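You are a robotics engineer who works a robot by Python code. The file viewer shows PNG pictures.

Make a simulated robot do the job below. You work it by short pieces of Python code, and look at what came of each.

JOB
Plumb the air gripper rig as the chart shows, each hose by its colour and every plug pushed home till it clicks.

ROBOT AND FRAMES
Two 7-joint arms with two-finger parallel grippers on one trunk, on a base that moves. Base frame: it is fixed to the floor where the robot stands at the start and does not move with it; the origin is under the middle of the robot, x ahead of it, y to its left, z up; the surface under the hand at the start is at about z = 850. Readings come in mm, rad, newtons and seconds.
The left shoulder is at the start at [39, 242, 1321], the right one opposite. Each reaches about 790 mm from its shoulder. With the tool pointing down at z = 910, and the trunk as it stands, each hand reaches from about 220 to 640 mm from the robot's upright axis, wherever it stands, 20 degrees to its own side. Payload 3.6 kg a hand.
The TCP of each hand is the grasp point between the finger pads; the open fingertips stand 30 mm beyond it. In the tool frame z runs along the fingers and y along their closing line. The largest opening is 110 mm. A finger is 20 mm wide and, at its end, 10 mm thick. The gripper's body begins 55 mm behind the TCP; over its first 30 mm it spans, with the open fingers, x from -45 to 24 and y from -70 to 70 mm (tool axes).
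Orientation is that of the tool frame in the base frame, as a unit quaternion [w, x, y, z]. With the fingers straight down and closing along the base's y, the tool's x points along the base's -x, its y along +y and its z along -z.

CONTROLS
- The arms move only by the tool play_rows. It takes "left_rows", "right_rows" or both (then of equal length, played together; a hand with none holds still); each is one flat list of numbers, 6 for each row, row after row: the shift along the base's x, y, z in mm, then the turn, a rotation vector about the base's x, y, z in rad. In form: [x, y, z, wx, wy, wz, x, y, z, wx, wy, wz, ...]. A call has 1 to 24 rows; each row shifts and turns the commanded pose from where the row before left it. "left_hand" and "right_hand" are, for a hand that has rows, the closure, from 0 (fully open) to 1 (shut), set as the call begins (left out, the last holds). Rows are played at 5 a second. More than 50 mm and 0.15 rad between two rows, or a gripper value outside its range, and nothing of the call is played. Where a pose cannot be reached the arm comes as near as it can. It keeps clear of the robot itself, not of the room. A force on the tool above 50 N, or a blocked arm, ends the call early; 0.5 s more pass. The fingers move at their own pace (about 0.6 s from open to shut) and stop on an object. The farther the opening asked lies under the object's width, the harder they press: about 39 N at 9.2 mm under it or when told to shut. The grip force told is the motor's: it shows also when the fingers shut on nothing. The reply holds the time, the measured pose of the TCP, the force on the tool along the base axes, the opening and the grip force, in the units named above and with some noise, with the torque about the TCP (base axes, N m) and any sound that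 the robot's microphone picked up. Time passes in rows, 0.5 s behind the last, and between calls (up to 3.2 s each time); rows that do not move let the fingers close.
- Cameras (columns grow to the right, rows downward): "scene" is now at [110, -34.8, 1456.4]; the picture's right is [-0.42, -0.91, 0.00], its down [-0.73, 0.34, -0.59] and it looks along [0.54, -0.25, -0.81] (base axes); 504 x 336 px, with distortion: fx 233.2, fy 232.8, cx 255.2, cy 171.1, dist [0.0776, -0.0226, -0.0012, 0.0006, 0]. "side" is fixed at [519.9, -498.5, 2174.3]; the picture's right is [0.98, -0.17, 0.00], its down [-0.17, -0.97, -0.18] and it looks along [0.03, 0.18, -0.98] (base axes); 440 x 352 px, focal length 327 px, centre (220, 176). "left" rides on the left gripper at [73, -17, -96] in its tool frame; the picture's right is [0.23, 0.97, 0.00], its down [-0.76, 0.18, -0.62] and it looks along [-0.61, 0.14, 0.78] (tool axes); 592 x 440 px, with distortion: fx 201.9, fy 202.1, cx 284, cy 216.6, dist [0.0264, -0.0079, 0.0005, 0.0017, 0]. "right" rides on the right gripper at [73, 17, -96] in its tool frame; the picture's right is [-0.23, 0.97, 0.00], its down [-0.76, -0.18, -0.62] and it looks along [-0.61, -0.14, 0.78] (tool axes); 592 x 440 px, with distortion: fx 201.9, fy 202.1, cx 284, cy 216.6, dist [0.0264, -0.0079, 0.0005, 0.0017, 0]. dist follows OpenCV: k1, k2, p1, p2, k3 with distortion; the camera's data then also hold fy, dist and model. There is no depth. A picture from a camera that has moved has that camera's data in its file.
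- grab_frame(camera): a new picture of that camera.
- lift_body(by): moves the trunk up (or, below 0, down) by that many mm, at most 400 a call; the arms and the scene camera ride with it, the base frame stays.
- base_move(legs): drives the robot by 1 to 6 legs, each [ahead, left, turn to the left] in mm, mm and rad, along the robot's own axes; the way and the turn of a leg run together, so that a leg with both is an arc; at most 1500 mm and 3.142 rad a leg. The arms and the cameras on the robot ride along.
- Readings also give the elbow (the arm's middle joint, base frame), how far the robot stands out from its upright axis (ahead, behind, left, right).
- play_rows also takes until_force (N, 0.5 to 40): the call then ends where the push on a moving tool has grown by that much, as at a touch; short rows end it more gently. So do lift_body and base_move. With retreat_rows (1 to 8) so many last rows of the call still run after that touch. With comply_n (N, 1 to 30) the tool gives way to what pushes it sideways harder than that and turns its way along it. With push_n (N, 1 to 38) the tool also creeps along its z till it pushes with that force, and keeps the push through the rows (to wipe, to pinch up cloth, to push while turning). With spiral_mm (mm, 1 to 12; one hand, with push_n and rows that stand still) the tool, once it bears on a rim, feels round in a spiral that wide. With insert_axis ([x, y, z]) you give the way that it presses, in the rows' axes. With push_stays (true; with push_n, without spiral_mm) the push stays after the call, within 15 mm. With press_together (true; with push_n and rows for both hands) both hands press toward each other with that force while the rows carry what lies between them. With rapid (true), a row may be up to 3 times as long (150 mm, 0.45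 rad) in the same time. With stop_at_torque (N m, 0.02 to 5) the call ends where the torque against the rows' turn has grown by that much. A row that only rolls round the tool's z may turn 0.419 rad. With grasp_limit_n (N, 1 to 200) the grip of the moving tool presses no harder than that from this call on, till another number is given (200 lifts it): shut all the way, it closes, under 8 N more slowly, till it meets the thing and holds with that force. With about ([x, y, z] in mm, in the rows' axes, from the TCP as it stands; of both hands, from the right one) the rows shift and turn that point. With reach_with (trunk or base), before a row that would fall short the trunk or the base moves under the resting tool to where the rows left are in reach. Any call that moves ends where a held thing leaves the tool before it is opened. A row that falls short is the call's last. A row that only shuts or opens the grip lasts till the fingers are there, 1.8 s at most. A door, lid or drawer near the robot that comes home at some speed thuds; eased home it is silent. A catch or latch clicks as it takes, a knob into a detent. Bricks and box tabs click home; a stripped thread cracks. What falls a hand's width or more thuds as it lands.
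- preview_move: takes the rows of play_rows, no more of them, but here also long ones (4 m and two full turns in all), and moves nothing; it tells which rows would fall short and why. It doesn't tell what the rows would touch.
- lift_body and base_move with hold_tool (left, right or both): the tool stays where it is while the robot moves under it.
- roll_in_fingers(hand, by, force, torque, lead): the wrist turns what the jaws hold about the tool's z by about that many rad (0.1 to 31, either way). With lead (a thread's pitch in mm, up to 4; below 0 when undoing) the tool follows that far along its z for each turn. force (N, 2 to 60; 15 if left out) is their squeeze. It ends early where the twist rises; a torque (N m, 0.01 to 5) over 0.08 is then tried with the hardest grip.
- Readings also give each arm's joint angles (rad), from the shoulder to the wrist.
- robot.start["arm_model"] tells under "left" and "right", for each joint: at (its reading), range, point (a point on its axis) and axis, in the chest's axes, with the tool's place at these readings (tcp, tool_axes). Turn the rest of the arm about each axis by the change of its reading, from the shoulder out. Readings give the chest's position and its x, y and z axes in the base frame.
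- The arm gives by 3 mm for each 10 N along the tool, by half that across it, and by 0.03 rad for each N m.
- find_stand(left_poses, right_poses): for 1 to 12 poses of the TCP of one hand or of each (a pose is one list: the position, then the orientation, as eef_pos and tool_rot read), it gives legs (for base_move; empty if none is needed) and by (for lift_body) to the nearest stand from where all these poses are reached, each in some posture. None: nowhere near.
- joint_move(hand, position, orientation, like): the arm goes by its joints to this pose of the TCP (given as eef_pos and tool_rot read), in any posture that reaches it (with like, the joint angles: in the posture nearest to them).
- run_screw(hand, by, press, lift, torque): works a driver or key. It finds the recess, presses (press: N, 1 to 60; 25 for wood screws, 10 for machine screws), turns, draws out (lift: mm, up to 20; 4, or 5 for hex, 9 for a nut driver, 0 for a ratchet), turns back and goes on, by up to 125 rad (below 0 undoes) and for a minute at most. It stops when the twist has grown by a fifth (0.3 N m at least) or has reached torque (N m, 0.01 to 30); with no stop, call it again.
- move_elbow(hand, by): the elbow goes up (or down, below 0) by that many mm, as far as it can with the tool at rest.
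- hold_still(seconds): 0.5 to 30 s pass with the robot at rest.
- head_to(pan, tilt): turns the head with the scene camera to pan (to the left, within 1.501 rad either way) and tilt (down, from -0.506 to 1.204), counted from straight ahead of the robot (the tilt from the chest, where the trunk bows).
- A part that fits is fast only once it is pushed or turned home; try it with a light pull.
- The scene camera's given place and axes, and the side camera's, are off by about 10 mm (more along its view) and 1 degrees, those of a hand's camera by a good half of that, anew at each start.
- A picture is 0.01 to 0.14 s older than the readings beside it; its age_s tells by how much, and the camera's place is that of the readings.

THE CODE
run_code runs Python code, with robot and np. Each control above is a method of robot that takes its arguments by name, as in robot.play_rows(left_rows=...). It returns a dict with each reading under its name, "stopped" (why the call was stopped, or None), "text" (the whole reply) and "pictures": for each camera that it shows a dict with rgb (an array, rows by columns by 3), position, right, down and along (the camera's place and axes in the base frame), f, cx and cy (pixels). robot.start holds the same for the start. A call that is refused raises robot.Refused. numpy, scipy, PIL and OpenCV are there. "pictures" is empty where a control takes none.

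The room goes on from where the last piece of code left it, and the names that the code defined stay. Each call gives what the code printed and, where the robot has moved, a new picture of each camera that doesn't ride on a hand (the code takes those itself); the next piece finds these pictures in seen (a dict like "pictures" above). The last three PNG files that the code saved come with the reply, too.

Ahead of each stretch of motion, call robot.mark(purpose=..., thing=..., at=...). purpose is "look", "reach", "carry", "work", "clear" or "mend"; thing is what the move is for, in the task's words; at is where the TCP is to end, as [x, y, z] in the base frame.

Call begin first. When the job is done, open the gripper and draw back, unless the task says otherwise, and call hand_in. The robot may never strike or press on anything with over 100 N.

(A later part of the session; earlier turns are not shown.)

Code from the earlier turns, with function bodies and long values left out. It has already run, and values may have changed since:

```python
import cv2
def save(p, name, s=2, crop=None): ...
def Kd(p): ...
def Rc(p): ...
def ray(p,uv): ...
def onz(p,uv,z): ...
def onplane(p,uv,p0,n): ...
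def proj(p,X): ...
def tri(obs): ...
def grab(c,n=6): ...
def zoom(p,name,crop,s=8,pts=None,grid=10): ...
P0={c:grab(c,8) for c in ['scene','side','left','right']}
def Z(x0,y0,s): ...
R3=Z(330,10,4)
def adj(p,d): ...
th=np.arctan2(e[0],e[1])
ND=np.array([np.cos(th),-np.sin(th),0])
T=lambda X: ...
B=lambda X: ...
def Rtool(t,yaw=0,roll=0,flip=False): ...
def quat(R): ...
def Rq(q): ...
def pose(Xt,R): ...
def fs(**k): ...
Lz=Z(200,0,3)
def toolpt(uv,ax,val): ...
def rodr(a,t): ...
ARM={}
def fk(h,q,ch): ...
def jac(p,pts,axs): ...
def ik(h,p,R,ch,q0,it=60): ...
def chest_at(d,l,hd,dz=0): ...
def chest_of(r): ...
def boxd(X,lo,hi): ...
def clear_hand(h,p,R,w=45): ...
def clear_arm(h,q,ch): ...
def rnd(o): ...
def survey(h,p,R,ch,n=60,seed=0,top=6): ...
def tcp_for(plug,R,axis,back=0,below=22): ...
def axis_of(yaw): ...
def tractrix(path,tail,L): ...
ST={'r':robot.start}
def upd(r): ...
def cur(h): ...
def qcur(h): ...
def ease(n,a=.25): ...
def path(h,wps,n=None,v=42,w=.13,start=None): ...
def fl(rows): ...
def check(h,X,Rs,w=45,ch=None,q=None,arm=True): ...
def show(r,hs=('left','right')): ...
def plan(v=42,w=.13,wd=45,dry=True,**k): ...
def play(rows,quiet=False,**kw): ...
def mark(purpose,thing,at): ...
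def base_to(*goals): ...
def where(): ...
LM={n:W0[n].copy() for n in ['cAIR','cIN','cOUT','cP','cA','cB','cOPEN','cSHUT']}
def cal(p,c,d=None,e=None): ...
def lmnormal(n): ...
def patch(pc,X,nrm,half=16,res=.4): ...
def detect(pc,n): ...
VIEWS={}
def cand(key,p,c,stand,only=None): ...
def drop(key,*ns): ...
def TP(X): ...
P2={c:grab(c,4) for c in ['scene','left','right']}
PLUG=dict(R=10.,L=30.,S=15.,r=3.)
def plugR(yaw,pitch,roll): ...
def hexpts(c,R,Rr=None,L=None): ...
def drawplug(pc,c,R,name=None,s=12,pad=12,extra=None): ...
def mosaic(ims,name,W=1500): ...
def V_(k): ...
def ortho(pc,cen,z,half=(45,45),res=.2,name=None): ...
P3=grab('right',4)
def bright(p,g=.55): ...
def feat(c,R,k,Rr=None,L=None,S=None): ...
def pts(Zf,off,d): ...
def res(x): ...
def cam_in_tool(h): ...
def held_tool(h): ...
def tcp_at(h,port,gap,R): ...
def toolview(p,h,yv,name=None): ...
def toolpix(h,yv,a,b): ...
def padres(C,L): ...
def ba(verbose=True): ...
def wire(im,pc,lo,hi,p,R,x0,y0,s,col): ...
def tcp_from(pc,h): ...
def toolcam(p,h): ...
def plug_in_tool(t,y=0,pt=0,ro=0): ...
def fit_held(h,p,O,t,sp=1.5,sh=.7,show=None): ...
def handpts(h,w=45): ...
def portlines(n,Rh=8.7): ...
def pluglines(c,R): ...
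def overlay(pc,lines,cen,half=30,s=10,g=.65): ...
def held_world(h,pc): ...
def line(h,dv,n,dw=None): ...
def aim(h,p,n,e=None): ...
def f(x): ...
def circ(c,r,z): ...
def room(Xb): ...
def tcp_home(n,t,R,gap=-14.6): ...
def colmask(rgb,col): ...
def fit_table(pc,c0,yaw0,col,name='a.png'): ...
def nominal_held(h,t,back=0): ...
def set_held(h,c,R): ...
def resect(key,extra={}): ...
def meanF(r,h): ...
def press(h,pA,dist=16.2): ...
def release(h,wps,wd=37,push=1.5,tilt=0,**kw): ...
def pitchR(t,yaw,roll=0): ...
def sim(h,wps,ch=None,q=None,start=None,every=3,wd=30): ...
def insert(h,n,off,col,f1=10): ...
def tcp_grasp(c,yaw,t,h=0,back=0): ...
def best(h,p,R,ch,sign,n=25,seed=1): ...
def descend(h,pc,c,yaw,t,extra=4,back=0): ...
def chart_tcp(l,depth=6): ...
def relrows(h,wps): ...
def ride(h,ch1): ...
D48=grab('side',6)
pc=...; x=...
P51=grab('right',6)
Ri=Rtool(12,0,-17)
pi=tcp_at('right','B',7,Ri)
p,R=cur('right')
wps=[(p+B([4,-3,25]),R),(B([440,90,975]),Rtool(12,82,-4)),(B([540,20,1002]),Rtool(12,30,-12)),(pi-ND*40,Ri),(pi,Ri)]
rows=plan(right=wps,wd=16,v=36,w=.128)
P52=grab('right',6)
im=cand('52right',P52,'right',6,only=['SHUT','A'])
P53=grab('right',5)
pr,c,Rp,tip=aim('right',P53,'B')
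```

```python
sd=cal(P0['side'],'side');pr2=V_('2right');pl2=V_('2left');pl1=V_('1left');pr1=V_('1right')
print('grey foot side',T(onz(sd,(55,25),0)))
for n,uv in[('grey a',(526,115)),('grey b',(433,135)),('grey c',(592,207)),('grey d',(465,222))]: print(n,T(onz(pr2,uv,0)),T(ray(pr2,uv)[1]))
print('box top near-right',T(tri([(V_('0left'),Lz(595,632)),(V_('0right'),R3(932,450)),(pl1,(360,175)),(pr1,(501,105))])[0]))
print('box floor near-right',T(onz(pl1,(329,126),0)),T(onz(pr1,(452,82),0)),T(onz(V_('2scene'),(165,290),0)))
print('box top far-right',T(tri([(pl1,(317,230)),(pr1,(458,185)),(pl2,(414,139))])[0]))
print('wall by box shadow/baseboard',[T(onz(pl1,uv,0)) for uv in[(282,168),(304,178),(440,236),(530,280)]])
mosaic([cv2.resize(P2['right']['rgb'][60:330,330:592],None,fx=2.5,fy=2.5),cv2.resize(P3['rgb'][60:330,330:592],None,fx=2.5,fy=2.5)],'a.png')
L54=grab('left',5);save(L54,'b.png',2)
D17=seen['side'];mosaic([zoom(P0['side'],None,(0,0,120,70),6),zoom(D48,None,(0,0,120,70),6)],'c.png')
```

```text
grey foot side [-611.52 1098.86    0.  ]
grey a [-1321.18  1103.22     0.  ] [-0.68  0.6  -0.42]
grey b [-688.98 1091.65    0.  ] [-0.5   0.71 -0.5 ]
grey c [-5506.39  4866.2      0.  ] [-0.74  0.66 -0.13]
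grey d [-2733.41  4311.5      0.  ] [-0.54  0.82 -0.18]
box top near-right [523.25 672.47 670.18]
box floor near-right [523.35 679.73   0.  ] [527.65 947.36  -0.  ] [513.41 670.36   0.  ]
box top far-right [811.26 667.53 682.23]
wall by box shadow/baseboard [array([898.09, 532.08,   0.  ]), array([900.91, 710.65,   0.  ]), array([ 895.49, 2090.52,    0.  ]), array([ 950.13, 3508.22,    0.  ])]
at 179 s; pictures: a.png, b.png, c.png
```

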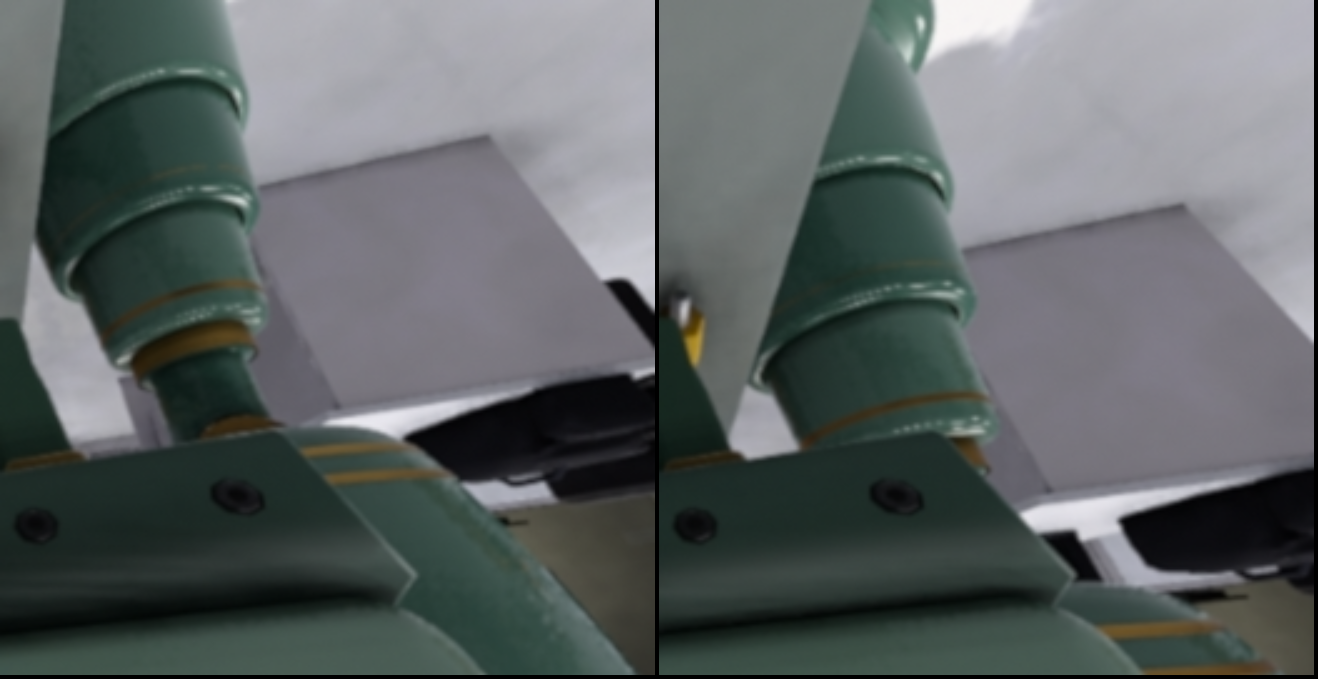

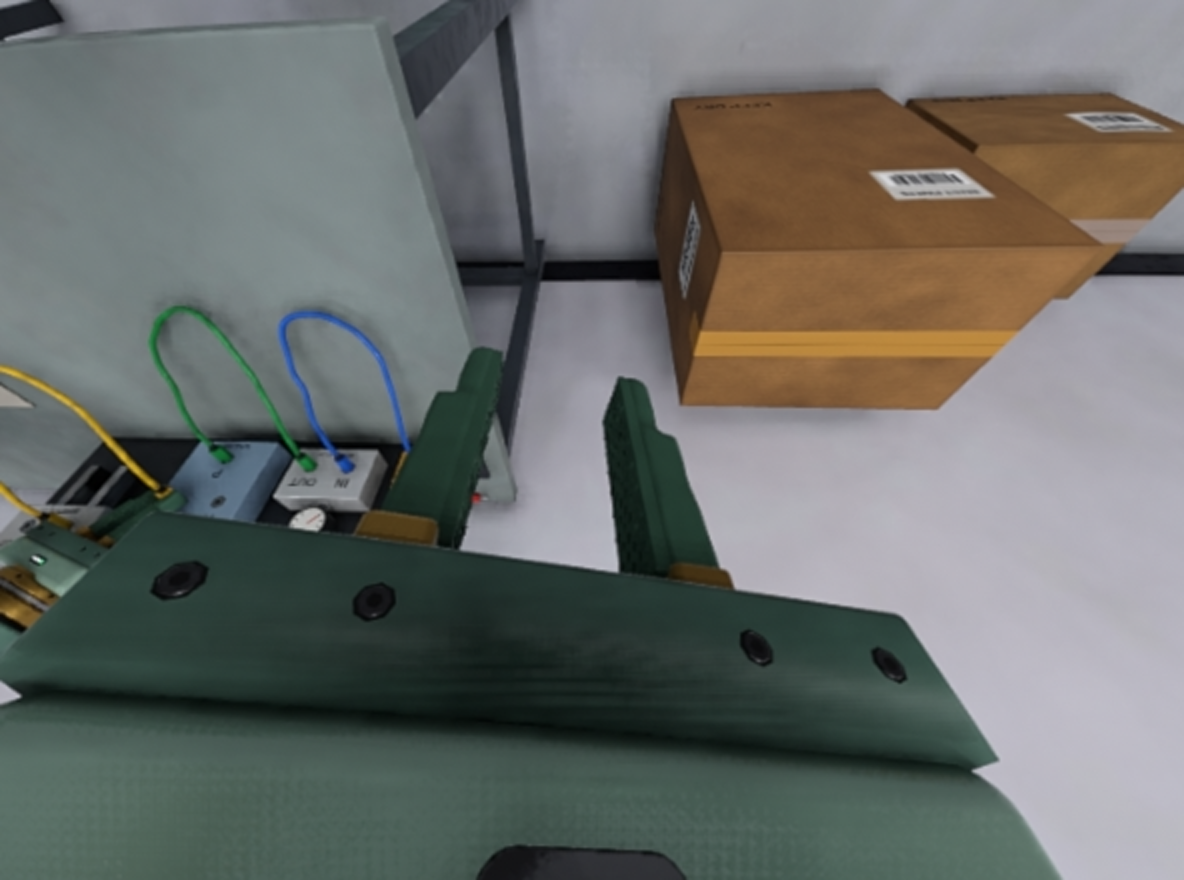

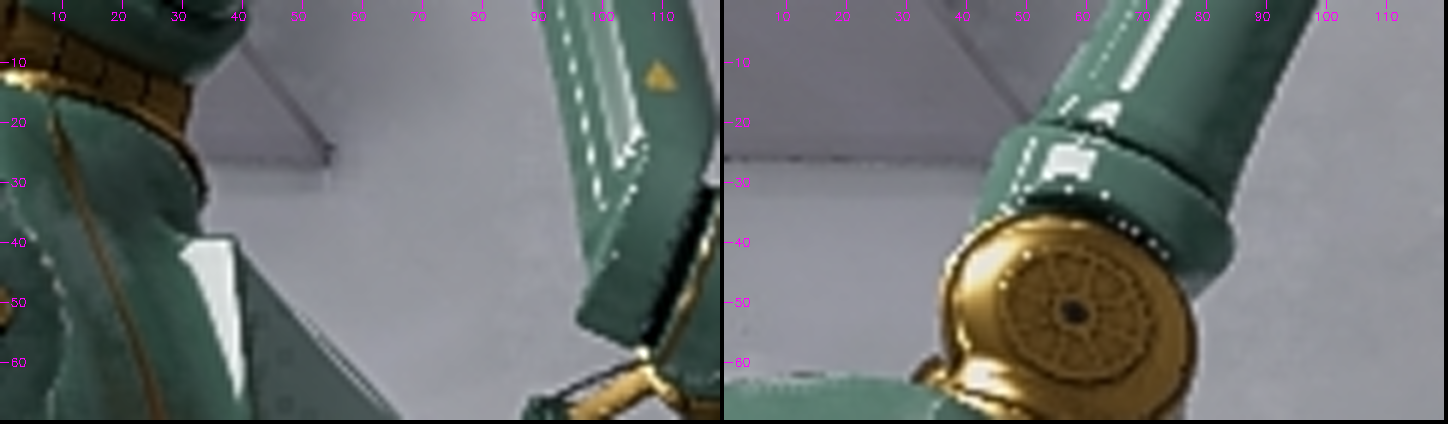

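```python
pL=cal(L54,'left')
g=cv2.cvtColor(L54['rgb'],cv2.COLOR_RGB2GRAY).astype(float)
for u in(240,250,285,300,315,575):
    col=g[115:150,u];lo=col.min();i=np.argmin(col);a=i;b=i
    t1=(lo+col[0:5].mean())/2;t2=(lo+col[-5:].mean())/2
    while a>0 and col[a]<t1:a-=1
    while b<len(col)-1 and col[b]<t2:b+=1
    va=115+a+(col[a]-t1)/(col[a]-col[a+1]);vb=115+b-(col[b]-t2)/(col[b]-col[b-1]);X=T(onz(pL,(u,va),0));print(u,va.round(1),vb.round(1),X,T(onplane(pL,(u,vb),B([X[0]+12,0,0]),ND)))
print('back leg foot',T(onz(pL,(270,120),0)),'front leg at top',T(onz(pL,(203,30),815)),T(onz(pL,(252,12),0)),'box',T(onz(pL,(336,50),0)))
print('table corners',T(onz(pL,(189,9),849)),T(onz(pL,(254,251),849)))
Rr=Rtool(12,90);pgr=tcp_grasp((870,296),90,12);print(rnd(clear_hand('left',pgr,Rr,37)))
for st in[(240,640,-90,0),(240,640,-90,-80),(240,640,-70,0),(240,640,-70,-80),(220,640,-55,-80)]:
    ch=chest_at(*st);print(st,'shoulder',T(fk('left',qcur('left'),ch)[2][1]));survey('left',pgr,Rr,ch,top=4)
```

```text
240 129.0 142.3 [897.   138.96   0.  ] [909.   160.62 127.18]
250 128.5 142.3 [894.21 203.12   0.  ] [906.21 222.09 131.73]
285 129.3 140.1 [901.12 422.18   0.  ] [913.12 427.19 100.09]
300 129.1 139.8 [901.37 514.98   0.  ] [913.37 516.22  97.16]
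315 128.8 139.7 [900.54 606.67  -0.  ] [912.54 604.3   98.39]
575 125.7 137.5 [ 903.97 2039.09    0.  ] [ 915.97 1978.42   98.04]
back leg foot [842.33 334.01   0.  ] front leg at top [302.34 370.42 815.  ] [388.35 300.95   0.  ] box [524.33 670.65   0.  ]
table corners [277.4  372.38 849.  ] [898.57 353.71 849.  ]
{'table': 1, 'wall': 21, 'panel': 34}
(240, 640, -90, 0) shoulder [ 481.9   601.91 1320.84]
   [ 1.21  1.05 -2.05  0.72 -1.46  1.26 -0.77] elbow [ 740.  445. 1237.] {'wall': 30, 'panel': 41} 0.51
   [ 1.26  1.04 -2.17  0.72 -1.36  1.23 -0.78] elbow [ 738.  440. 1241.] {'wall': 30, 'panel': 41} 0.39
   [ 1.36  0.98 -2.47  0.72 -1.09  1.15 -0.81] elbow [ 732.  426. 1250.] {'wall': 30, 'panel': 41} 0.09
   [ 0.56  0.91 -0.39  0.72 -2.76  1.78 -1.01] elbow [ 722.  482. 1160.] {'wall': 30, 'panel': 25} 0.1
(240, 640, -90, -80) shoulder [ 481.9   601.91 1240.84]
   [ 1.14  1.27 -1.53  1.02 -1.99  1.59 -0.73] elbow [ 771.  495. 1185.] {'wall': 30, 'panel': 53} 0.87
   [ 1.34  1.26 -1.84  1.02 -1.85  1.51 -0.7 ] elbow [ 771.  488. 1199.] {'wall': 30, 'panel': 53} 0.73
   [ 1.6   1.22 -2.27  1.02 -1.61  1.38 -0.68] elbow [ 767.  474. 1219.] {'wall': 30, 'panel': 52} 0.29
   [ 0.5   1.09 -0.37  1.02  1.74 -2.02 -2.79] elbow [ 754.  512. 1113.] {'wall': 30, 'panel': 47} 0.21
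(240, 640, -70, 0) shoulder [ 480.34  686.94 1320.84]
(240, 640, -70, -80) shoulder [ 480.34  686.94 1240.84]
(220, 640, -55, -80) shoulder [ 440.    747.54 1240.84]
at 179 s; pictures: none, as the robot has not moved
```

```python
_room=room
def room(Xb):
    o=_room(Xb);X=T(Xb);o['wall']=913-X[:,0];o['box']=boxd(X,[523,670,0],[815,1150,682]);return o
pgr=tcp_grasp((849,296),90,12);print(rnd(clear_hand('left',pgr,Rr,60)))
for st in[(238,640,-90,0),(238,640,-90,-50),(225,640,-100,0),(238,630,-90,-30)]:
    ch=chest_at(*st);print(st,'shoulder',T(fk('left',qcur('left'),ch)[2][1]))
    rs=np.random.RandomState(0);rg=ARM['left']['rng'];out=[]
    for i in range(70):
        q,ok=ik('left',pgr,Rr,ch,rs.uniform(rg[:,0],rg[:,1]))
        if ok and q[2]<.2: c=clear_arm('left',q,ch);out.append((np.sign(q[5]),round(q[2],1),q,c))
    seen_=set()
    for a in sorted(out,key=lambda a:a[:2]):
        k=(a[0],round(a[1]*2))
        if k not in seen_: seen_.add(k);print('  ',a[2],T(fk('left',a[2],ch)[2][3]).round(),rnd(a[3]))
```

```text
{'table': 1, 'wall': 5, 'panel': 1, 'blocks': 72}
(238, 640, -90, 0) shoulder [ 479.9   601.91 1320.84]
   [ 0.73  1.08 -1.04  0.86  1.86 -1.55 -2.97] [ 744.  486. 1199.] {'wall': 14, 'panel': 30, 'blocks': 80}
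   [ 0.51  0.96 -0.48  0.86  1.59 -1.77 -2.94] [ 729.  496. 1163.] {'wall': 14, 'panel': 23, 'blocks': 73}
   [ 0.44  0.78  0.    0.86  1.27 -1.98 -2.97] [ 700.  491. 1127.] {'wall': 14, 'panel': 10, 'blocks': 62}
   [ 1.43  1.01 -2.51  0.86 -1.15  1.09 -0.69] [ 735.  429. 1264.] {'wall': 14, 'panel': 35}
   [ 1.3   1.07 -2.18  0.86 -1.43  1.19 -0.66] [ 743.  446. 1251.] {'wall': 14, 'panel': 36}
   [ 0.53  0.99 -0.55  0.86 -2.59  1.74 -0.87] [ 731.  495. 1168.] {'wall': 14, 'panel': 24, 'blocks': 74}
(238, 640, -90, -50) shoulder [ 479.9   601.91 1270.84]
   [ 0.76  1.21 -1.04  1.05  1.93 -1.66 -2.85] [ 763.  503. 1178.] {'wall': 14, 'panel': 39}
   [ 0.46  1.06 -0.41  1.05  1.71 -1.93 -2.79] [ 747.  513. 1132.] {'wall': 14, 'panel': 33, 'blocks': 74}
   [ 1.6   1.16 -2.4   1.05 -1.47  1.24 -0.6 ] [ 757.  459. 1245.] {'wall': 14, 'panel': 41}
   [ 1.35  1.22 -1.98  1.05 -1.74  1.37 -0.61] [ 764.  478. 1225.] {'wall': 14, 'panel': 41}
   [ 0.47  1.08 -0.45  1.05 -2.64  1.91 -0.88] [ 748.  513. 1136.] {'wall': 14, 'panel': 34, 'blocks': 75}
   [ 0.4   0.77  0.18  1.05  2.83  2.28 -1.32] [ 700.  499. 1073.] {'wall': 14, 'panel': 12, 'blocks': 55}
(225, 640, -100, 0) shoulder [ 456.61  560.48 1320.84]
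   [ 1.39  1.28 -2.48  0.94  2.55 -1.02  2.97] [ 729.  412. 1274.] {'wall': 14, 'panel': 36}
   [ 1.42  1.27 -2.53  0.94 -1.1   1.01 -0.73] [ 728.  410. 1275.] {'wall': 14, 'panel': 36}
   [ 1.13  1.34 -2.05  0.94 -1.39  1.12 -0.68] [ 736.  430. 1263.] {'wall': 14, 'panel': 36}
   [ 0.58  1.35 -1.25  0.94 -1.72  1.27 -0.68] [ 740.  453. 1242.] {'wall': 14, 'panel': 33}
   [ 0.04  1.15 -0.2   0.95 -2.37  1.62 -0.82] [ 730.  485. 1188.] {'wall': 14, 'panel': 23, 'blocks': 76}
(238, 630, -90, -30) shoulder [ 479.9   591.91 1290.84]
   [ 0.74  1.21 -1.09  1.04  1.92 -1.57 -2.89] [ 762.  495. 1194.] {'wall': 14, 'panel': 38}
   [ 0.42  1.06 -0.43  1.03  1.69 -1.84 -2.83] [ 746.  509. 1148.] {'wall': 14, 'panel': 32, 'blocks': 76}
   [ 0.35  0.85  0.04  1.03  1.42 -2.11 -2.84] [ 714.  504. 1102.] {'wall': 14, 'panel': 18, 'blocks': 63}
   [ 1.59  1.12 -2.53  1.04 -1.32  1.12 -0.61] [ 753.  441. 1262.] {'wall': 14, 'panel': 42}
   [ 1.31  1.21 -2.    1.04 -1.68  1.3  -0.59] [ 762.  467. 1238.] {'wall': 14, 'panel': 42}
   [ 0.4   1.04 -0.36  1.03 -2.69  1.88 -0.89] [ 743.  509. 1142.] {'wall': 14, 'panel': 31, 'blocks': 74}
   [ 0.37  0.98 -0.23  1.03 -2.83  1.96 -0.96] [ 735.  509. 1129.] {'wall': 14, 'panel': 27, 'blocks': 71}
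at 179 s; pictures: none, as the robot has not moved
```

```python
names=['Rtool','axis_of','cur','qcur','quat','plan','play','line','path','sim','check','survey','best','ik','fk','chest_at','chest_of','ride','clear_hand','clear_arm','room','tcp_home','tcp_from','base_to','upd','show','where','mark','meanF','fl','grab','cal','V_','ba','onz','onplane','tri','proj','ortho','zoom','bright','mosaic','save','release','insert','aim','tcp_at','tcp_grasp','descend','fit_table','set_held','nominal_held','drawplug','toolcam','overlay','portlines','pluglines','cand','resect','chart_tcp']
Ps=grab('side',6);Pn=grab('scene',6)
save(bright(Ps),'a.png',3);save(bright(Pn),'b.png',3)
where()
print(PLUG)
print({k:np.round(T(v),1) for k,v in LM.items()})
```

```text
base [50.9  62.62] 9.190519349916613 chest [  71.21   69.69 1320.8 ] [0.0548, -0.0023, 0.9985] out [620.0, 307.0, 620.0, 460.0]
{'R': np.float64(7.927872573862701), 'L': np.float64(23.772994924749703), 'S': np.float64(14.567633218905053), 'r': 2.9}
{'cAIR': array([ 516.9, -152. ,  960.9]), 'cIN': array([ 517.1, -222. ,  961.3]), 'cOUT': array([ 516.9, -260.4,  961. ]), 'cP': array([ 513.1, -350.9,  954.4]), 'cA': array([ 537.6, -331.1,  996.8]), 'cB': array([ 537.7, -371.1,  997.2]), 'cOPEN': array([ 552.7, -457.8, 1022.8]), 'cSHUT': array([ 552.7, -496. , 1022.7]), 'AIR': array([682.4, 276.6, 918.7]), 'IN': array([682.6, 182. , 918.3]), 'OUT': array([682.5, 130. , 918.3]), 'P': array([682.2,   7.1, 908.5]), 'A': array([682.3,  34.1, 973.3]), 'B': array([682.2, -19.9, 973.3]), 'OPEN': array([ 682.1, -137.7, 1013.1]), 'SHUT': array([ 682.1, -189.6, 1013.1])}
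at 179 s; pictures: a.png, b.png
```

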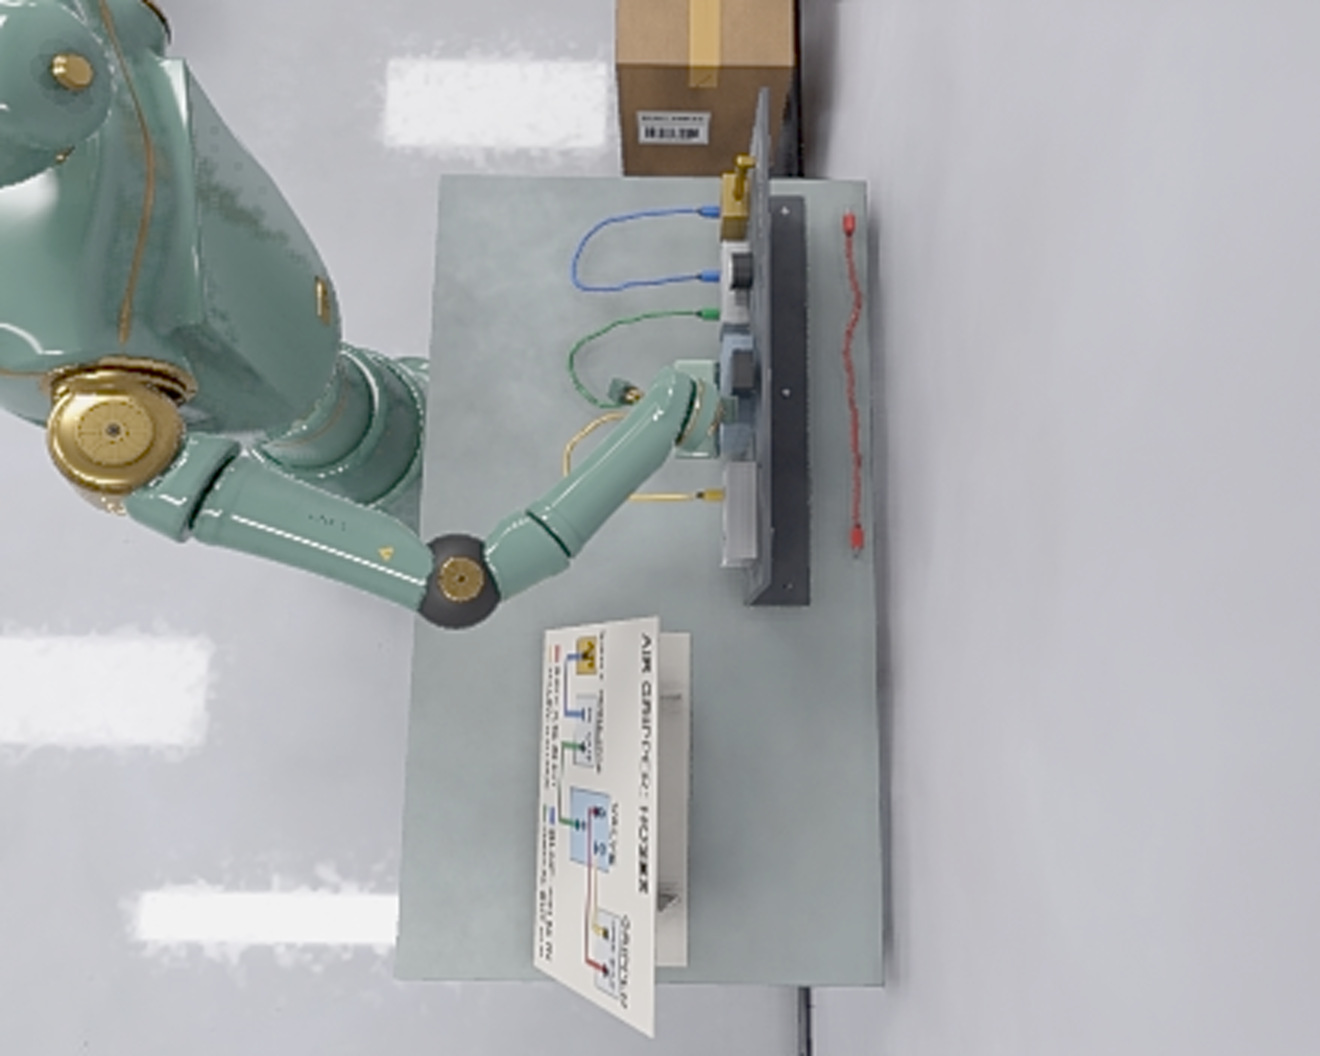

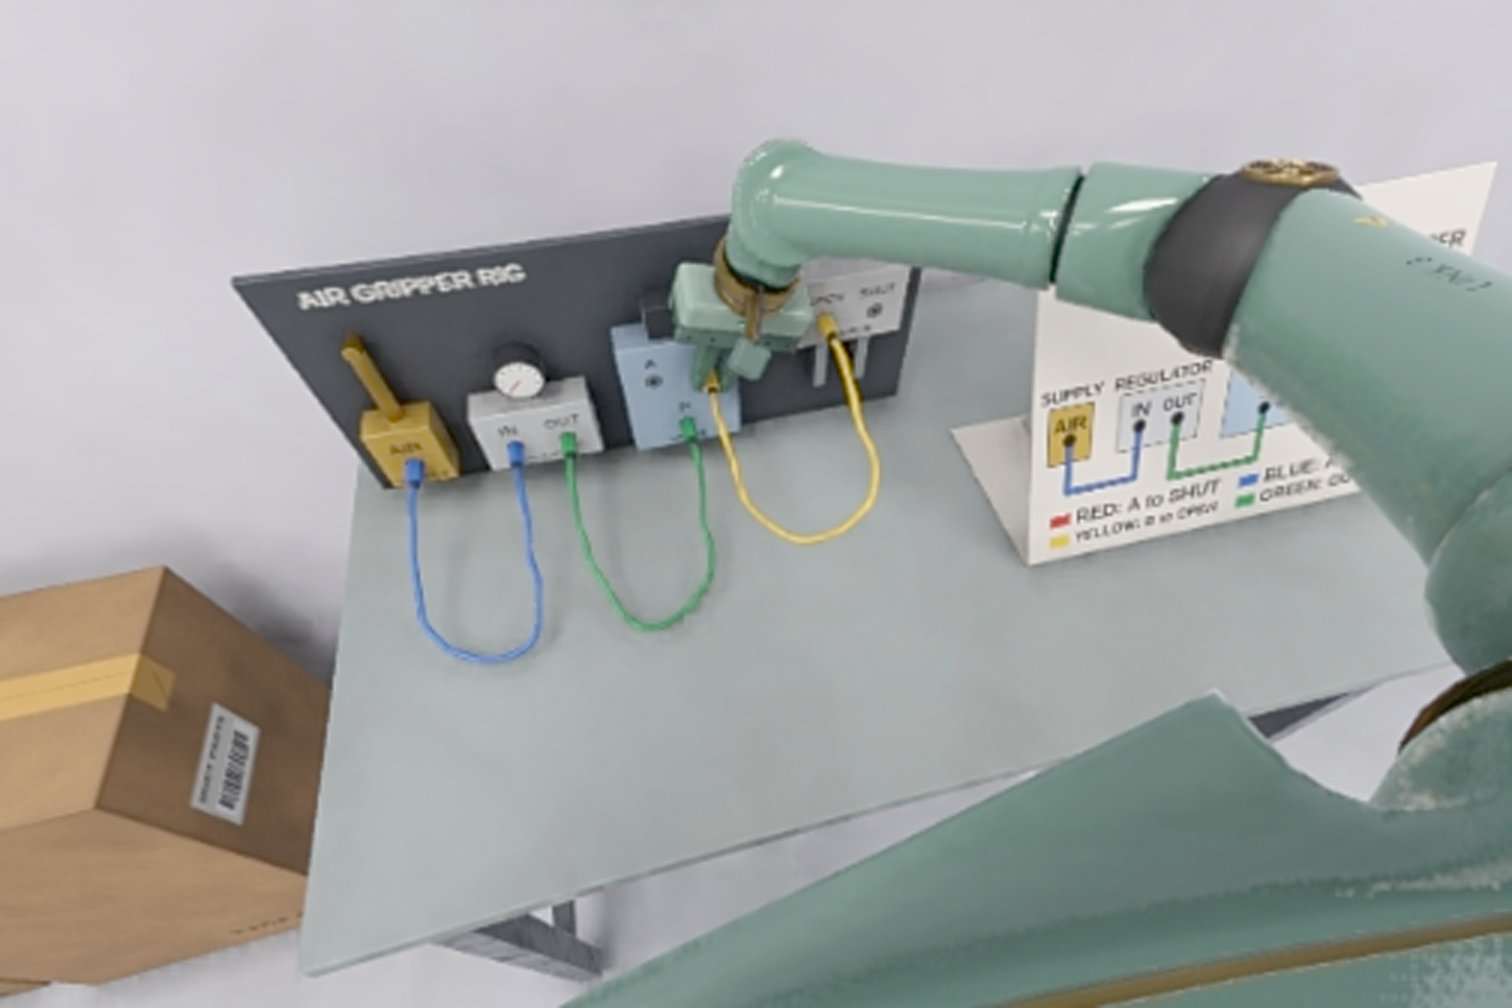

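```python
np.set_printoptions(precision=2,suppress=True,linewidth=170)
print(ARM['left']['rng'].T,ARM['right']['rng'].T)
p,R,pts,axs=fk('left',qcur('left'),chest_of(ST['r']));print('upper',np.linalg.norm(pts[3]-pts[1]),'fore',np.linalg.norm(pts[5]-pts[3]),'hand',np.linalg.norm(p-pts[5]))
def homeP(n,R,t=12,gap=-14.6):
    c,_=nominal_held('left',t);return LM[n]-ND*(gap+PLUG['S']+PLUG['L']/2)-R@c
print('left at A from side stands')
for st in [(238,630,-90,0),(238,630,-90,-50),(200,620,-70,0),(100,560,-60,0),(40,450,-40,0),(40,300,-30,0)]:
    for lean in (10,25):
        R=Rtool(12,0,lean);print(st,lean,best('left',homeP('A',R),R,chest_at(*st),1),best('left',homeP('A',R),R,chest_at(*st),-1))
print('right at tail yaw -120 and SHUT')
for st in [(50,-50,-20,0),(50,-114,0,0),(50,-50,-40,0),(80,0,-30,0)]:
    R=Rtool(12,-120);p=tcp_grasp((372,-226),-120,12);R2=Rtool(12,0,-10)
    print(st,'tail',best('right',p,R,chest_at(*st),-1),'SHUT',best('right',homeP('SHUT',R2),R2,chest_at(*st),-1))
    print(st,'  left: tail',best('left',p,R,chest_at(*st),-1),best('left',p,R,chest_at(*st),1))
```

```text
[[-1.15 -0.4  -2.57  0.03 -2.86 -2.86 -3.  ]
 [ 2.97  2.57  2.57  2.51  2.86  2.86  3.  ]] [[-1.15 -0.4  -2.57  0.03 -2.86 -2.86 -3.  ]
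 [ 2.97  2.57  2.57  2.51  2.86  2.86  3.  ]]
upper 313.3356591419536 fore 289.43437221141335 hand 189.97941652185398
left at A from side stands
(238, 630, -90, 0) 10 (np.float64(0.69), array([ 1.44,  0.72, -1.73,  0.96, -2.18,  1.36, -1.59])) (np.float64(0.77), array([ 0.95,  0.53, -0.52,  0.96,  1.1 , -1.85,  2.23]))
(238, 630, -90, 0) 25 (np.float64(0.51), array([ 1.59,  0.86, -2.06,  1.29, -2.2 ,  0.95, -1.07])) (np.float64(0.72), array([ 0.73,  0.64, -0.45,  1.29,  0.97, -1.62,  2.28]))
(238, 630, -90, -50) 10 (np.float64(0.68), array([ 1.61,  0.75, -1.88,  1.05, -2.08,  1.4 , -1.59])) (np.float64(0.72), array([ 0.96,  0.49, -0.34,  1.05,  1.09, -2.09,  2.28]))
(238, 630, -90, -50) 25 (np.float64(0.6), array([ 1.62,  0.92, -1.93,  1.37, -2.26,  1.12, -1.18])) (np.float64(0.7), array([ 0.75,  0.6 , -0.32,  1.37,  1.01, -1.83,  2.3 ]))
(200, 620, -70, 0) 10 (-1, None) (-1, None)
(200, 620, -70, 0) 25 (np.float64(0.47), array([ 1.38,  0.22, -1.68,  0.51, -2.06,  1.  , -1.72])) (np.float64(0.47), array([ 1.22,  0.18, -0.99,  0.51,  1.08, -1.18,  1.9 ]))
(100, 560, -60, 0) 10 (-1, None) (-1, None)
(100, 560, -60, 0) 25 (-1, None) (-1, None)
(40, 450, -40, 0) 10 (-1, None) (-1, None)
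(40, 450, -40, 0) 25 (-1, None) (-1, None)
(40, 300, -30, 0) 10 (-1, None) (-1, None)
(40, 300, -30, 0) 25 (np.float64(0.53), array([ 1.35,  0.13, -1.58,  0.64, -1.93,  0.99, -2.33])) (np.float64(0.53), array([ 1.36,  0.13, -1.6 ,  0.64,  1.76, -0.98,  1.34]))
right at tail yaw -120 and SHUT
(50, -50, -20, 0) tail (np.float64(0.45), array([ 0.98,  0.21, -1.58,  1.5 ,  1.57, -1.96, -2.55])) SHUT (-1, None)
(50, -50, -20, 0)   left: tail (np.float64(0.54), array([ 0.9 ,  0.14, -1.48,  1.44,  1.4 , -1.51, -0.02])) (np.float64(0.53), array([ 1.13,  0.13, -1.79,  1.44, -2.32,  1.25,  2.47]))
(50, -114, 0, 0) tail (np.float64(0.78), array([ 0.94,  0.42, -1.58,  1.73,  1.6 , -1.95, -2.19])) SHUT (np.float64(0.62), array([ 1.44,  0.22, -1.57,  0.94,  1.82, -1.37,  1.14]))
(50, -114, 0, 0)   left: tail (np.float64(0.37), array([ 0.89, -0.03, -1.52,  1.33,  1.44, -1.57, -0.27])) (np.float64(0.33), array([ 0.95, -0.03, -1.59,  1.33, -2.53,  1.5 ,  2.  ]))
(50, -50, -40, 0) tail (-1, None) SHUT (-1, None)
(50, -50, -40, 0)   left: tail (np.float64(0.73), array([ 0.42,  0.37, -0.88,  1.78,  1.21, -1.86,  0.1 ])) (np.float64(0.28), array([ 0.13, -0.02, -0.39,  1.78,  2.58,  2.17,  1.42]))
(80, 0, -30, 0) tail (np.float64(0.3), array([ 1.08,  0.19, -1.73,  1.5 ,  1.59, -1.83, -2.7 ])) SHUT (-1, None)
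(80, 0, -30, 0)   left: tail (np.float64(0.57), array([ 0.89,  0.17, -1.48,  1.48,  1.35, -1.5 ,  0.17])) (np.float64(0.35), array([ 1.02,  0.17, -1.64,  1.48, -2.51,  1.37,  2.57]))
at 179 s; pictures: none, as the robot has not moved
```

```python
Rg=Rtool(12,90);g=tcp_grasp((849,296),90,12);print(T(g),clear_hand('left',g,Rg,60))
for st in [(238,630,-90,0),(215,630,-90,0),(190,630,-90,0),(215,660,-90,0),(215,630,-90,-50),(215,630,-90,50),(215,630,-80,0)]:
    ch=chest_at(*st);print(st)
    for q0 in ([1.31,1.21,-2.0,1.04,-1.68,1.3,-0.59],[1.1,1.21,-1.6,1.04,-1.9,1.4,-0.59],[.74,1.21,-1.09,1.04,-2.2,1.57,-.5],[1.5,1.21,-2.4,1.04,1.5,-1.3,2.8]):
        q,ok=ik('left',g,Rg,ch,np.array(q0));print('   ',ok,q,'elbow',T(fk('left',q,ch)[2][3]).round(),{k:round(v) for k,v in clear_arm('left',q,ch).items() if v<120})
```

```text
[849.   290.37 880.02] {'table': 0.5302964577579132, 'wall': 5.0, 'panel': 1.0, 'blocks': 71.99999999999989, 'chart': 515.1354030085805, 'box': 403.7188111794418}
(238, 630, -90, 0)
    True [ 1.21  1.14 -1.98  0.92 -1.59  1.23 -0.62] elbow [ 752.  454. 1248.] {'wall': 14, 'panel': 39, 'blocks': 85}
    True [ 1.    1.16 -1.61  0.92 -1.83  1.35 -0.64] elbow [ 754.  468. 1231.] {'wall': 14, 'panel': 37, 'blocks': 84}
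    True [ 0.72  1.13 -1.09  0.92 -2.14  1.51 -0.7 ] elbow [ 751.  485. 1206.] {'wall': 14, 'panel': 34, 'blocks': 82}
    False [ 1.42  1.01 -2.54  0.85  2.64 -1.08  2.97] elbow [ 736.  421. 1262.] {'wall': 6, 'panel': 38, 'blocks': 89}
(215, 630, -90, 0)
    True [ 1.17  1.09 -1.97  0.76 -1.52  1.26 -0.76] elbow [ 722.  446. 1238.] {'wall': 14, 'panel': 25, 'blocks': 80}
    True [ 1.    1.11 -1.61  0.76 -1.78  1.37 -0.77] elbow [ 724.  459. 1224.] {'wall': 14, 'panel': 23, 'blocks': 79}
    True [ 0.76  1.09 -1.1   0.76 -2.13  1.52 -0.82] elbow [ 721.  473. 1201.] {'wall': 14, 'panel': 19, 'blocks': 76}
    True [ 1.36  1.02 -2.44  0.76  2.62 -1.14  2.96] elbow [ 714.  425. 1253.] {'wall': 14, 'panel': 25, 'blocks': 80}
(190, 630, -90, 0)
    True [ 1.11  1.   -1.96  0.5  -1.43  1.33 -0.96] elbow [ 680.  431. 1217.] {'wall': 14, 'panel': 3, 'blocks': 70}
    True [ 0.99  1.01 -1.6   0.5  -1.73  1.41 -0.96] elbow [ 681.  440. 1208.] {'wall': 14, 'panel': 1, 'blocks': 69}
    True [ 0.83  1.   -1.11  0.5  -2.13  1.53 -1.  ] elbow [ 679.  448. 1194.] {'wall': 14, 'panel': -3, 'blocks': 67}
    True [ 1.14  0.99 -2.06  0.49  2.54 -1.31  2.91] elbow [ 679.  428. 1219.] {'wall': 14, 'panel': 3, 'blocks': 70}
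(215, 660, -90, 0)
    True [ 1.14  0.93 -1.96  0.48 -1.47  1.36 -0.91] elbow [ 691.  444. 1214.] {'wall': 14, 'panel': 7, 'blocks': 71}
    True [ 1.03  0.95 -1.61  0.48 -1.77  1.44 -0.92] elbow [ 693.  451. 1205.] {'wall': 14, 'panel': 6, 'blocks': 71}
    True [ 0.89  0.93 -1.12  0.48 -2.19  1.56 -0.96] elbow [ 691.  459. 1191.] {'wall': 14, 'panel': 3, 'blocks': 69}
    True [ 1.17  0.92 -2.08  0.47  2.54 -1.34  2.97] elbow [ 689.  440. 1215.] {'wall': 14, 'panel': 6, 'blocks': 71}
(215, 630, -90, -50)
    True [ 1.35  1.22 -2.    0.97 -1.68  1.37 -0.7 ] elbow [ 741.  469. 1223.] {'wall': 14, 'panel': 31, 'blocks': 82}
    True [ 1.11  1.24 -1.62  0.97 -1.88  1.47 -0.72] elbow [ 743.  480. 1207.] {'wall': 14, 'panel': 30, 'blocks': 81}
    True [ 0.79  1.22 -1.1   0.97 -2.16  1.62 -0.78] elbow [ 741.  493. 1182.] {'wall': 14, 'panel': 28, 'blocks': 78}
    False [ 1.55  1.09 -2.54  0.84  2.62 -1.22  2.97] elbow [ 725.  434. 1235.] {'wall': 1, 'panel': 29, 'blocks': 86}
(215, 630, -90, 50)
    True [ 0.96  0.84 -1.92  0.3  -1.33  1.29 -1.  ] elbow [ 672.  419. 1222.] {'wall': 14, 'panel': 1, 'blocks': 69}
    True [ 0.9   0.84 -1.58  0.28 -1.65  1.34 -1.01] elbow [ 670.  421. 1218.] {'wall': 14, 'panel': -1, 'blocks': 68}
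    True [ 0.82  0.83 -1.09  0.28 -2.1   1.42 -1.03] elbow [ 669.  424. 1213.] {'wall': 14, 'panel': -3, 'blocks': 67}
    True [ 0.97  0.84 -1.99  0.29  2.6  -1.28  2.84] elbow [ 670.  418. 1222.] {'wall': 14, 'panel': 1, 'blocks': 68}
(215, 630, -80, 0)
    True [ 1.16  0.67 -1.96  0.25 -1.54  1.45 -1.03] elbow [ 669.  439. 1193.] {'wall': 14, 'panel': -10, 'blocks': 63}
    True [ 1.11  0.67 -1.61  0.25 -1.87  1.5  -1.04] elbow [ 668.  440. 1191.] {'wall': 14, 'panel': -10, 'blocks': 63}
    True [ 1.05  0.66 -1.14  0.25 -2.33  1.57 -1.07] elbow [ 668.  442. 1188.] {'wall': 14, 'panel': -11, 'blocks': 62}
    True [ 1.17  0.66 -2.03  0.25  2.51 -1.44  2.93] elbow [ 668.  438. 1193.] {'wall': 14, 'panel': -10, 'blocks': 63}
at 179 s; pictures: none, as the robot has not moved
```

```python
def elastica(pitch,k,L=446,n=30,mp=.25):
    # pitch: angle at which the hose leaves (deg, + up); k = w L^3/EI ; mp = tail plug mass / hose mass
    ds=L/n;a=np.full(n,np.radians(pitch))
    for it in range(600):
        x=np.cumsum(np.cos(a))*ds;xm=x-np.cos(a)*ds/2;x0=np.r_[0,x[:-1]]
        M=np.array([((xm[i:]-x0[i]).sum()/n+mp*(x[-1]-x0[i])) for i in range(n)])/L
        an=np.radians(pitch)-np.cumsum(M*k/n);a=.93*a+.07*an
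    return np.cumsum(np.cos(a))*ds+12,np.cumsum(np.sin(a))*ds
for k in (2,3,4,5): x,z=elastica(0,k);print(k,x[-1].round(),z[-1].round())
for pt in (0,15,30,45,60): x,z=elastica(pt,3.8);print(pt,x[-1].round(),z[-1].round(),z.max().round())
st=(232,636,-90,-20);chS=chest_at(*st)
q0,ok=ik('left',g,Rg,chS,np.array([1.21,1.14,-1.98,.92,-1.59,1.23,-.62]));print(q0,ok,clear_arm('left',q0,chS))
RA=Rtool(12,0,15);pA_=homeP('A',RA,gap=7)
wps=[(B([845,300,1000]),Rtool(8,90)),(B([825,310,1170]),Rtool(-8,90,8)),(B([770,310,1330]),Rtool(-22,85,20)),(B([660,220,1330]),Rtool(-20,65,20)),(B([590,70,1200]),Rtool(0,50,10)),(B([590,45,1090]),Rtool(10,35,10)),(pA_-ND*25,RA),(pA_,RA)]
sim('left',wps,ch=chS,q=q0,start=(g,Rg),every=2,wd=15)
```

```text
2 418.0 -172.0
3 385.0 -228.0
4 353.0 -267.0
5 325.0 -295.0
0 359.0 -260.0 -1.0
15 398.0 -191.0 4.0
30 425.0 -110.0 21.0
45 437.0 -13.0 52.0
60 424.0 103.0 109.0
[ 1.27  1.16 -1.99  0.93 -1.63  1.29 -0.65] True {'table': 166.8573962883313, 'wall': 14.005228621650986, 'panel': 35.73663127775224, 'blocks': 83.98901346682533, 'chart': 543.2583462380271, 'box': 512.3638966151112, 'self': 191.07518620812112}
[[ 849.    290.37  880.02    1.27    1.16   -1.99    0.93   -1.63    1.29   -0.65    1.     14.01    0.53]
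 [ 848.87  290.97  887.13    1.29    1.18   -2.      0.97   -1.65    1.3    -0.63    1.     14.14    5.13]
 [ 848.38  292.73  908.15    1.37    1.24   -2.01    1.06   -1.71    1.33   -0.6     1.     14.82    5.62]
 [ 847.03  296.13  950.12    1.51    1.35   -2.01    1.21   -1.83    1.43   -0.58    1.     15.97    6.97]
 [ 844.37  300.93 1012.46    1.69    1.49   -1.97    1.39   -2.01    1.62   -0.59    1.     20.59   10.3 ]
 [ 837.39  305.9  1087.56    1.85    1.65   -1.85    1.62   -2.24    1.83   -0.6     1.     39.19   21.3 ]
 [ 826.1   309.73 1163.57    1.93    1.73   -1.68    1.78   -2.4     2.03   -0.66    1.     62.12   36.7 ]
 [ 808.3   312.55 1253.35    1.98    1.72   -1.44    1.88   -2.57    2.3    -0.82    1.     68.26   58.99]
 [ 779.73  311.64 1325.15    2.02    1.65   -1.25    1.95   -2.73    2.52   -0.97    1.     67.92   91.73]
 [ 729.92  286.18 1330.      2.03    1.56   -1.28    2.02   -2.62    2.44   -0.87    1.     69.31  138.6 ]
 [ 665.38  226.51 1330.      1.99    1.35   -1.3     1.96   -2.5     2.3    -0.78    1.     82.37  196.71]
 [ 627.44  168.18 1309.85    1.93    1.13   -1.36    1.76   -2.51    2.29   -0.82    1.    111.03  190.08]
 [ 599.48  105.61 1254.32    1.82    0.92   -1.42    1.49   -2.49    2.2    -0.88    1.    151.26  155.01]
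 [ 589.88   66.52 1190.61    1.72    0.75   -1.48    1.22   -2.47    2.12   -1.01    1.    153.4   120.46]
 [ 589.69   48.   1109.98    1.59    0.65   -1.53    1.08   -2.48    1.98   -1.13    1.    142.12   87.13]
 [ 592.25   42.14 1055.25    1.49    0.65   -1.53    1.07   -2.49    1.81   -1.22    1.    117.42   72.68]
 [ 600.58   41.41 1015.27    1.4     0.69   -1.51    1.12   -2.48    1.63   -1.32    1.     93.33   63.41]
 [ 612.05   41.01  998.73    1.35    0.73   -1.5     1.15   -2.47    1.52   -1.42    1.     81.88   54.22]
 [ 625.2    40.3   997.03    1.34    0.76   -1.49    1.14   -2.45    1.47   -1.49    1.     79.33   41.47]
 [ 640.31   40.42  997.03    1.34    0.77   -1.48    1.12   -2.43    1.45   -1.53    1.     76.36   27.  ]
 [ 643.22   40.44  997.03    1.34    0.78   -1.48    1.11   -2.43    1.45   -1.53    1.     75.12   24.09]]
fails 0 min arm 14.005228621650986 min hand 0.5302964577579132
at 179 s; pictures: none, as the robot has not moved
```

```python
pk=B([385,-190,1170]);Rpk=Rtool(5,-10,-5)
rows=release('right',[(B([520,-90,1140]),Rtool(10,-3,-12)),(pk,Rpk)])
print(len(rows['right']))
```

```text
right rows 12 hand {'panel': 23, 'blocks': 4} arm {'panel': 65} ikfail 2 q [ 1.77  1.47 -1.55  2.48  2.27 -1.9   1.97]
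every row is in reach
14
at 179 s; pictures: scene, side
```

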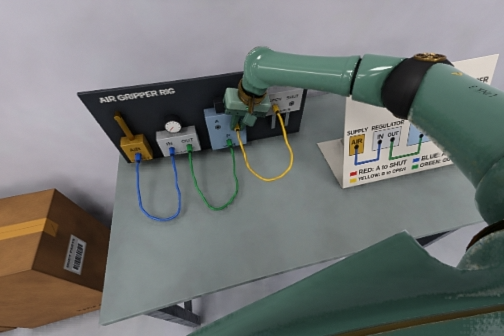

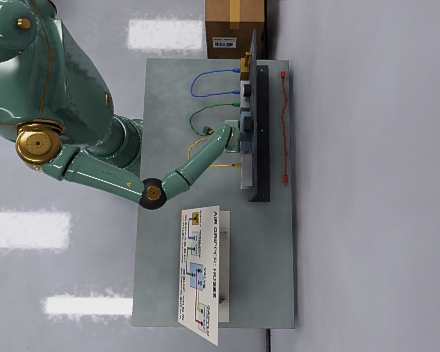

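```python
pk=B([440,-170,1130]);Rpk=Rtool(8,-10,-5)
rows=release('right',[(B([530,-90,1115]),Rtool(10,-3,-12)),(pk,Rpk)])
pv=robot.preview_move(right_rows=fl(rows['right']))['text'];print(pv)
if 'every row' in pv:
    mark('clear','yellow plug in B',pk)
    r=play(rows,right_hand=0.66)
    print(qcur('right'));where()
```

```text
right rows 10 hand {'panel': 23, 'blocks': 4} arm {'panel': 65} ikfail 0 q [ 1.6   1.32 -1.56  2.37  1.98 -1.76  1.93]
every row is in reach
every row is in reach
right T [ 437.6 -170.7 1130.2] z [ 0.15  0.07 -0.99] x [-0.97  0.18 -0.14] F [-0.4  0.   0.3] tq [-0.01  0.03 -0.03] w 37.6 0.1 q [ 1.6   1.33 -1.56  2.37  1.97 -1.74  1.93] elbow [ 276. -439. 1316.]
stopped: None | time_s: 182.2 ; right joints allow a turn about the tool's z of: [1.047, -4.887] ; stops so far: 1
[ 1.6   1.33 -1.56  2.37  1.97 -1.74  1.93]
base [50.88 62.72] 9.190519349916613 chest [  70.85   70.43 1321.6 ] [0.0538, -0.002, 0.9985] out [381.0, 307.0, 621.0, 602.0]
at 182 s; pictures: scene, side
```

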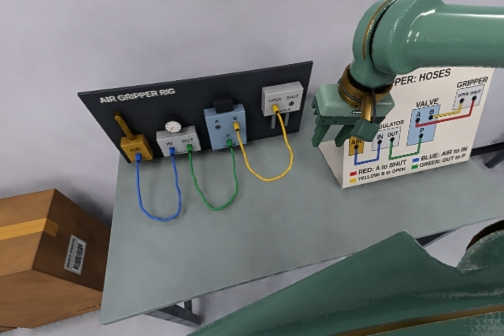

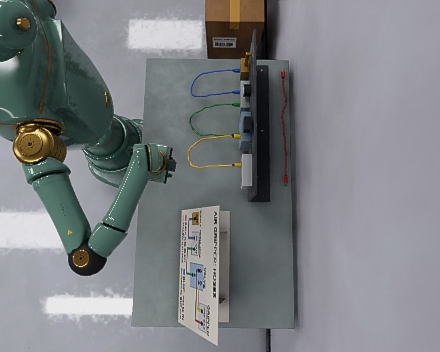

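```python
st=(232,636,-90,0);chS=chest_at(*st);ch0=chest_of(ST['r'])
pT=B([785,335,1215]);RT_=Rtool(-5,90,12)
qT,ok=ik('left',pT,RT_,chS,np.array([1.95,1.72,-1.55,1.8,-2.45,2.1,-.7]));print(ok,qT,rnd(clear_arm('left',qT,chS)),rnd(clear_hand('left',pT,RT_)))
pN,RN,_,_=fk('left',qT,ch0);print('now frame',T(pN))
qa=qcur('left')
for s in np.linspace(0,1,11):
    q=qa+(qT-qa)*s;p,R,pts,_=fk('left',q,ch0);print(T(p).round(),T(R[:,2]),round(min(clear_hand('left',p,R).values())),round(min(clear_arm('left',q,ch0).values())))
def route(goals,hw=280):
    x,y,a=ST['r']['robot x, y, heading'];legs=base_to(*goals);out=[]
    for u,v,da in legs:
        for i in range(20):
            c,s=np.cos(a+da/40),np.sin(a+da/40);x+=(c*u-s*v)/20;y+=(s*u+c*v)/20;a+=da/20
            d,l=T([x,y,0])[:2];hd=a+th;Rz=np.array([[np.cos(hd),-np.sin(hd)],[np.sin(hd),np.cos(hd)]])
            def dist(P):
                Q=np.abs((np.array(P)-[d,l])@Rz)-hw;return np.linalg.norm(np.maximum(Q,0),axis=1).min()
            leg=dist([[320,315],[320,352],[355,352]]+[[k,345] for k in range(355,900,25)]);bx=dist([[523,k] for k in range(670,1150,20)]+[[k,670] for k in range(523,815,20)])
            out.append([d,l,np.degrees(hd),leg,bx])
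    out=np.array(out);print(out[4::5].round());print('min',out[:,3].min(),out[:,4].min());return legs
legs=route([(20,420,0),(10,690,-45),(130,690,-90),(232,640,-90)],270);print(legs)
Pn=grab('scene',6);save(bright(Pn),'a.png',3)
```

```text
True [ 1.89  1.75 -1.53  1.99 -2.56  2.3  -0.66] {'wall': 69} {}
now frame [ 259.83  661.89 1214.93]
[ 331.  499. 1128.] [ 0.24 -0.07 -0.97] 270 213
[ 406.  531. 1176.] [ 0.64  0.05 -0.77] 325 213
[ 456.  544. 1250.] [ 0.9   0.06 -0.43] 321 213
[ 471.  528. 1323.] [ 0.99 -0.08 -0.1 ] 335 213
[ 459.  491. 1365.] [ 0.94 -0.33  0.07] 352 213
[ 432.  456. 1362.] [ 0.82 -0.58  0.  ] 356 213
[ 403.  447. 1321.] [ 0.68 -0.68 -0.26] 354 213
[ 374.  476. 1267.] [ 0.56 -0.59 -0.59] 369 213
[ 342.  537. 1225.] [ 0.42 -0.33 -0.85] 381 213
[ 303.  606. 1209.] [ 0.24 -0.02 -0.97] 392 212
[ 260.  662. 1215.] [ 0.05  0.22 -0.97] 429 212
[[ 38. 152.   7.  30. 331.]
 [ 28. 241.   5.  27. 283.]
 [ 22. 330.   2.  27. 249.]
 [ 20. 420.  -0.  30. 233.]
 [ -3. 485. -11.  72. 208.]
 [-12. 554. -22. 114. 182.]
 [ -8. 623. -34. 153. 156.]
 [ 10. 690. -45. 188. 131.]
 [ 39. 699. -56. 174. 118.]
 [ 70. 702. -68. 149. 136.]
 [101. 699. -79. 113. 139.]
 [130. 690. -90.  68. 123.]
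 [156. 678. -90.  56.  97.]
 [181. 665. -90.  43.  72.]
 [207. 653. -90.  31.  46.]
 [232. 640. -90.  18.  21.]]
min 18.018307264053874 20.993014380462114
[[-2.163098962485551, 358.98833135423723, -0.16040482262429373], [-115.50934654834066, 252.04906040451309, -0.7853981633974483], [47.1238898038469, 113.76713387622235, -0.7853981633974483], [50.00000000000006, 101.99999999999999, 0.0]]
at 182 s; pictures: a.png
```

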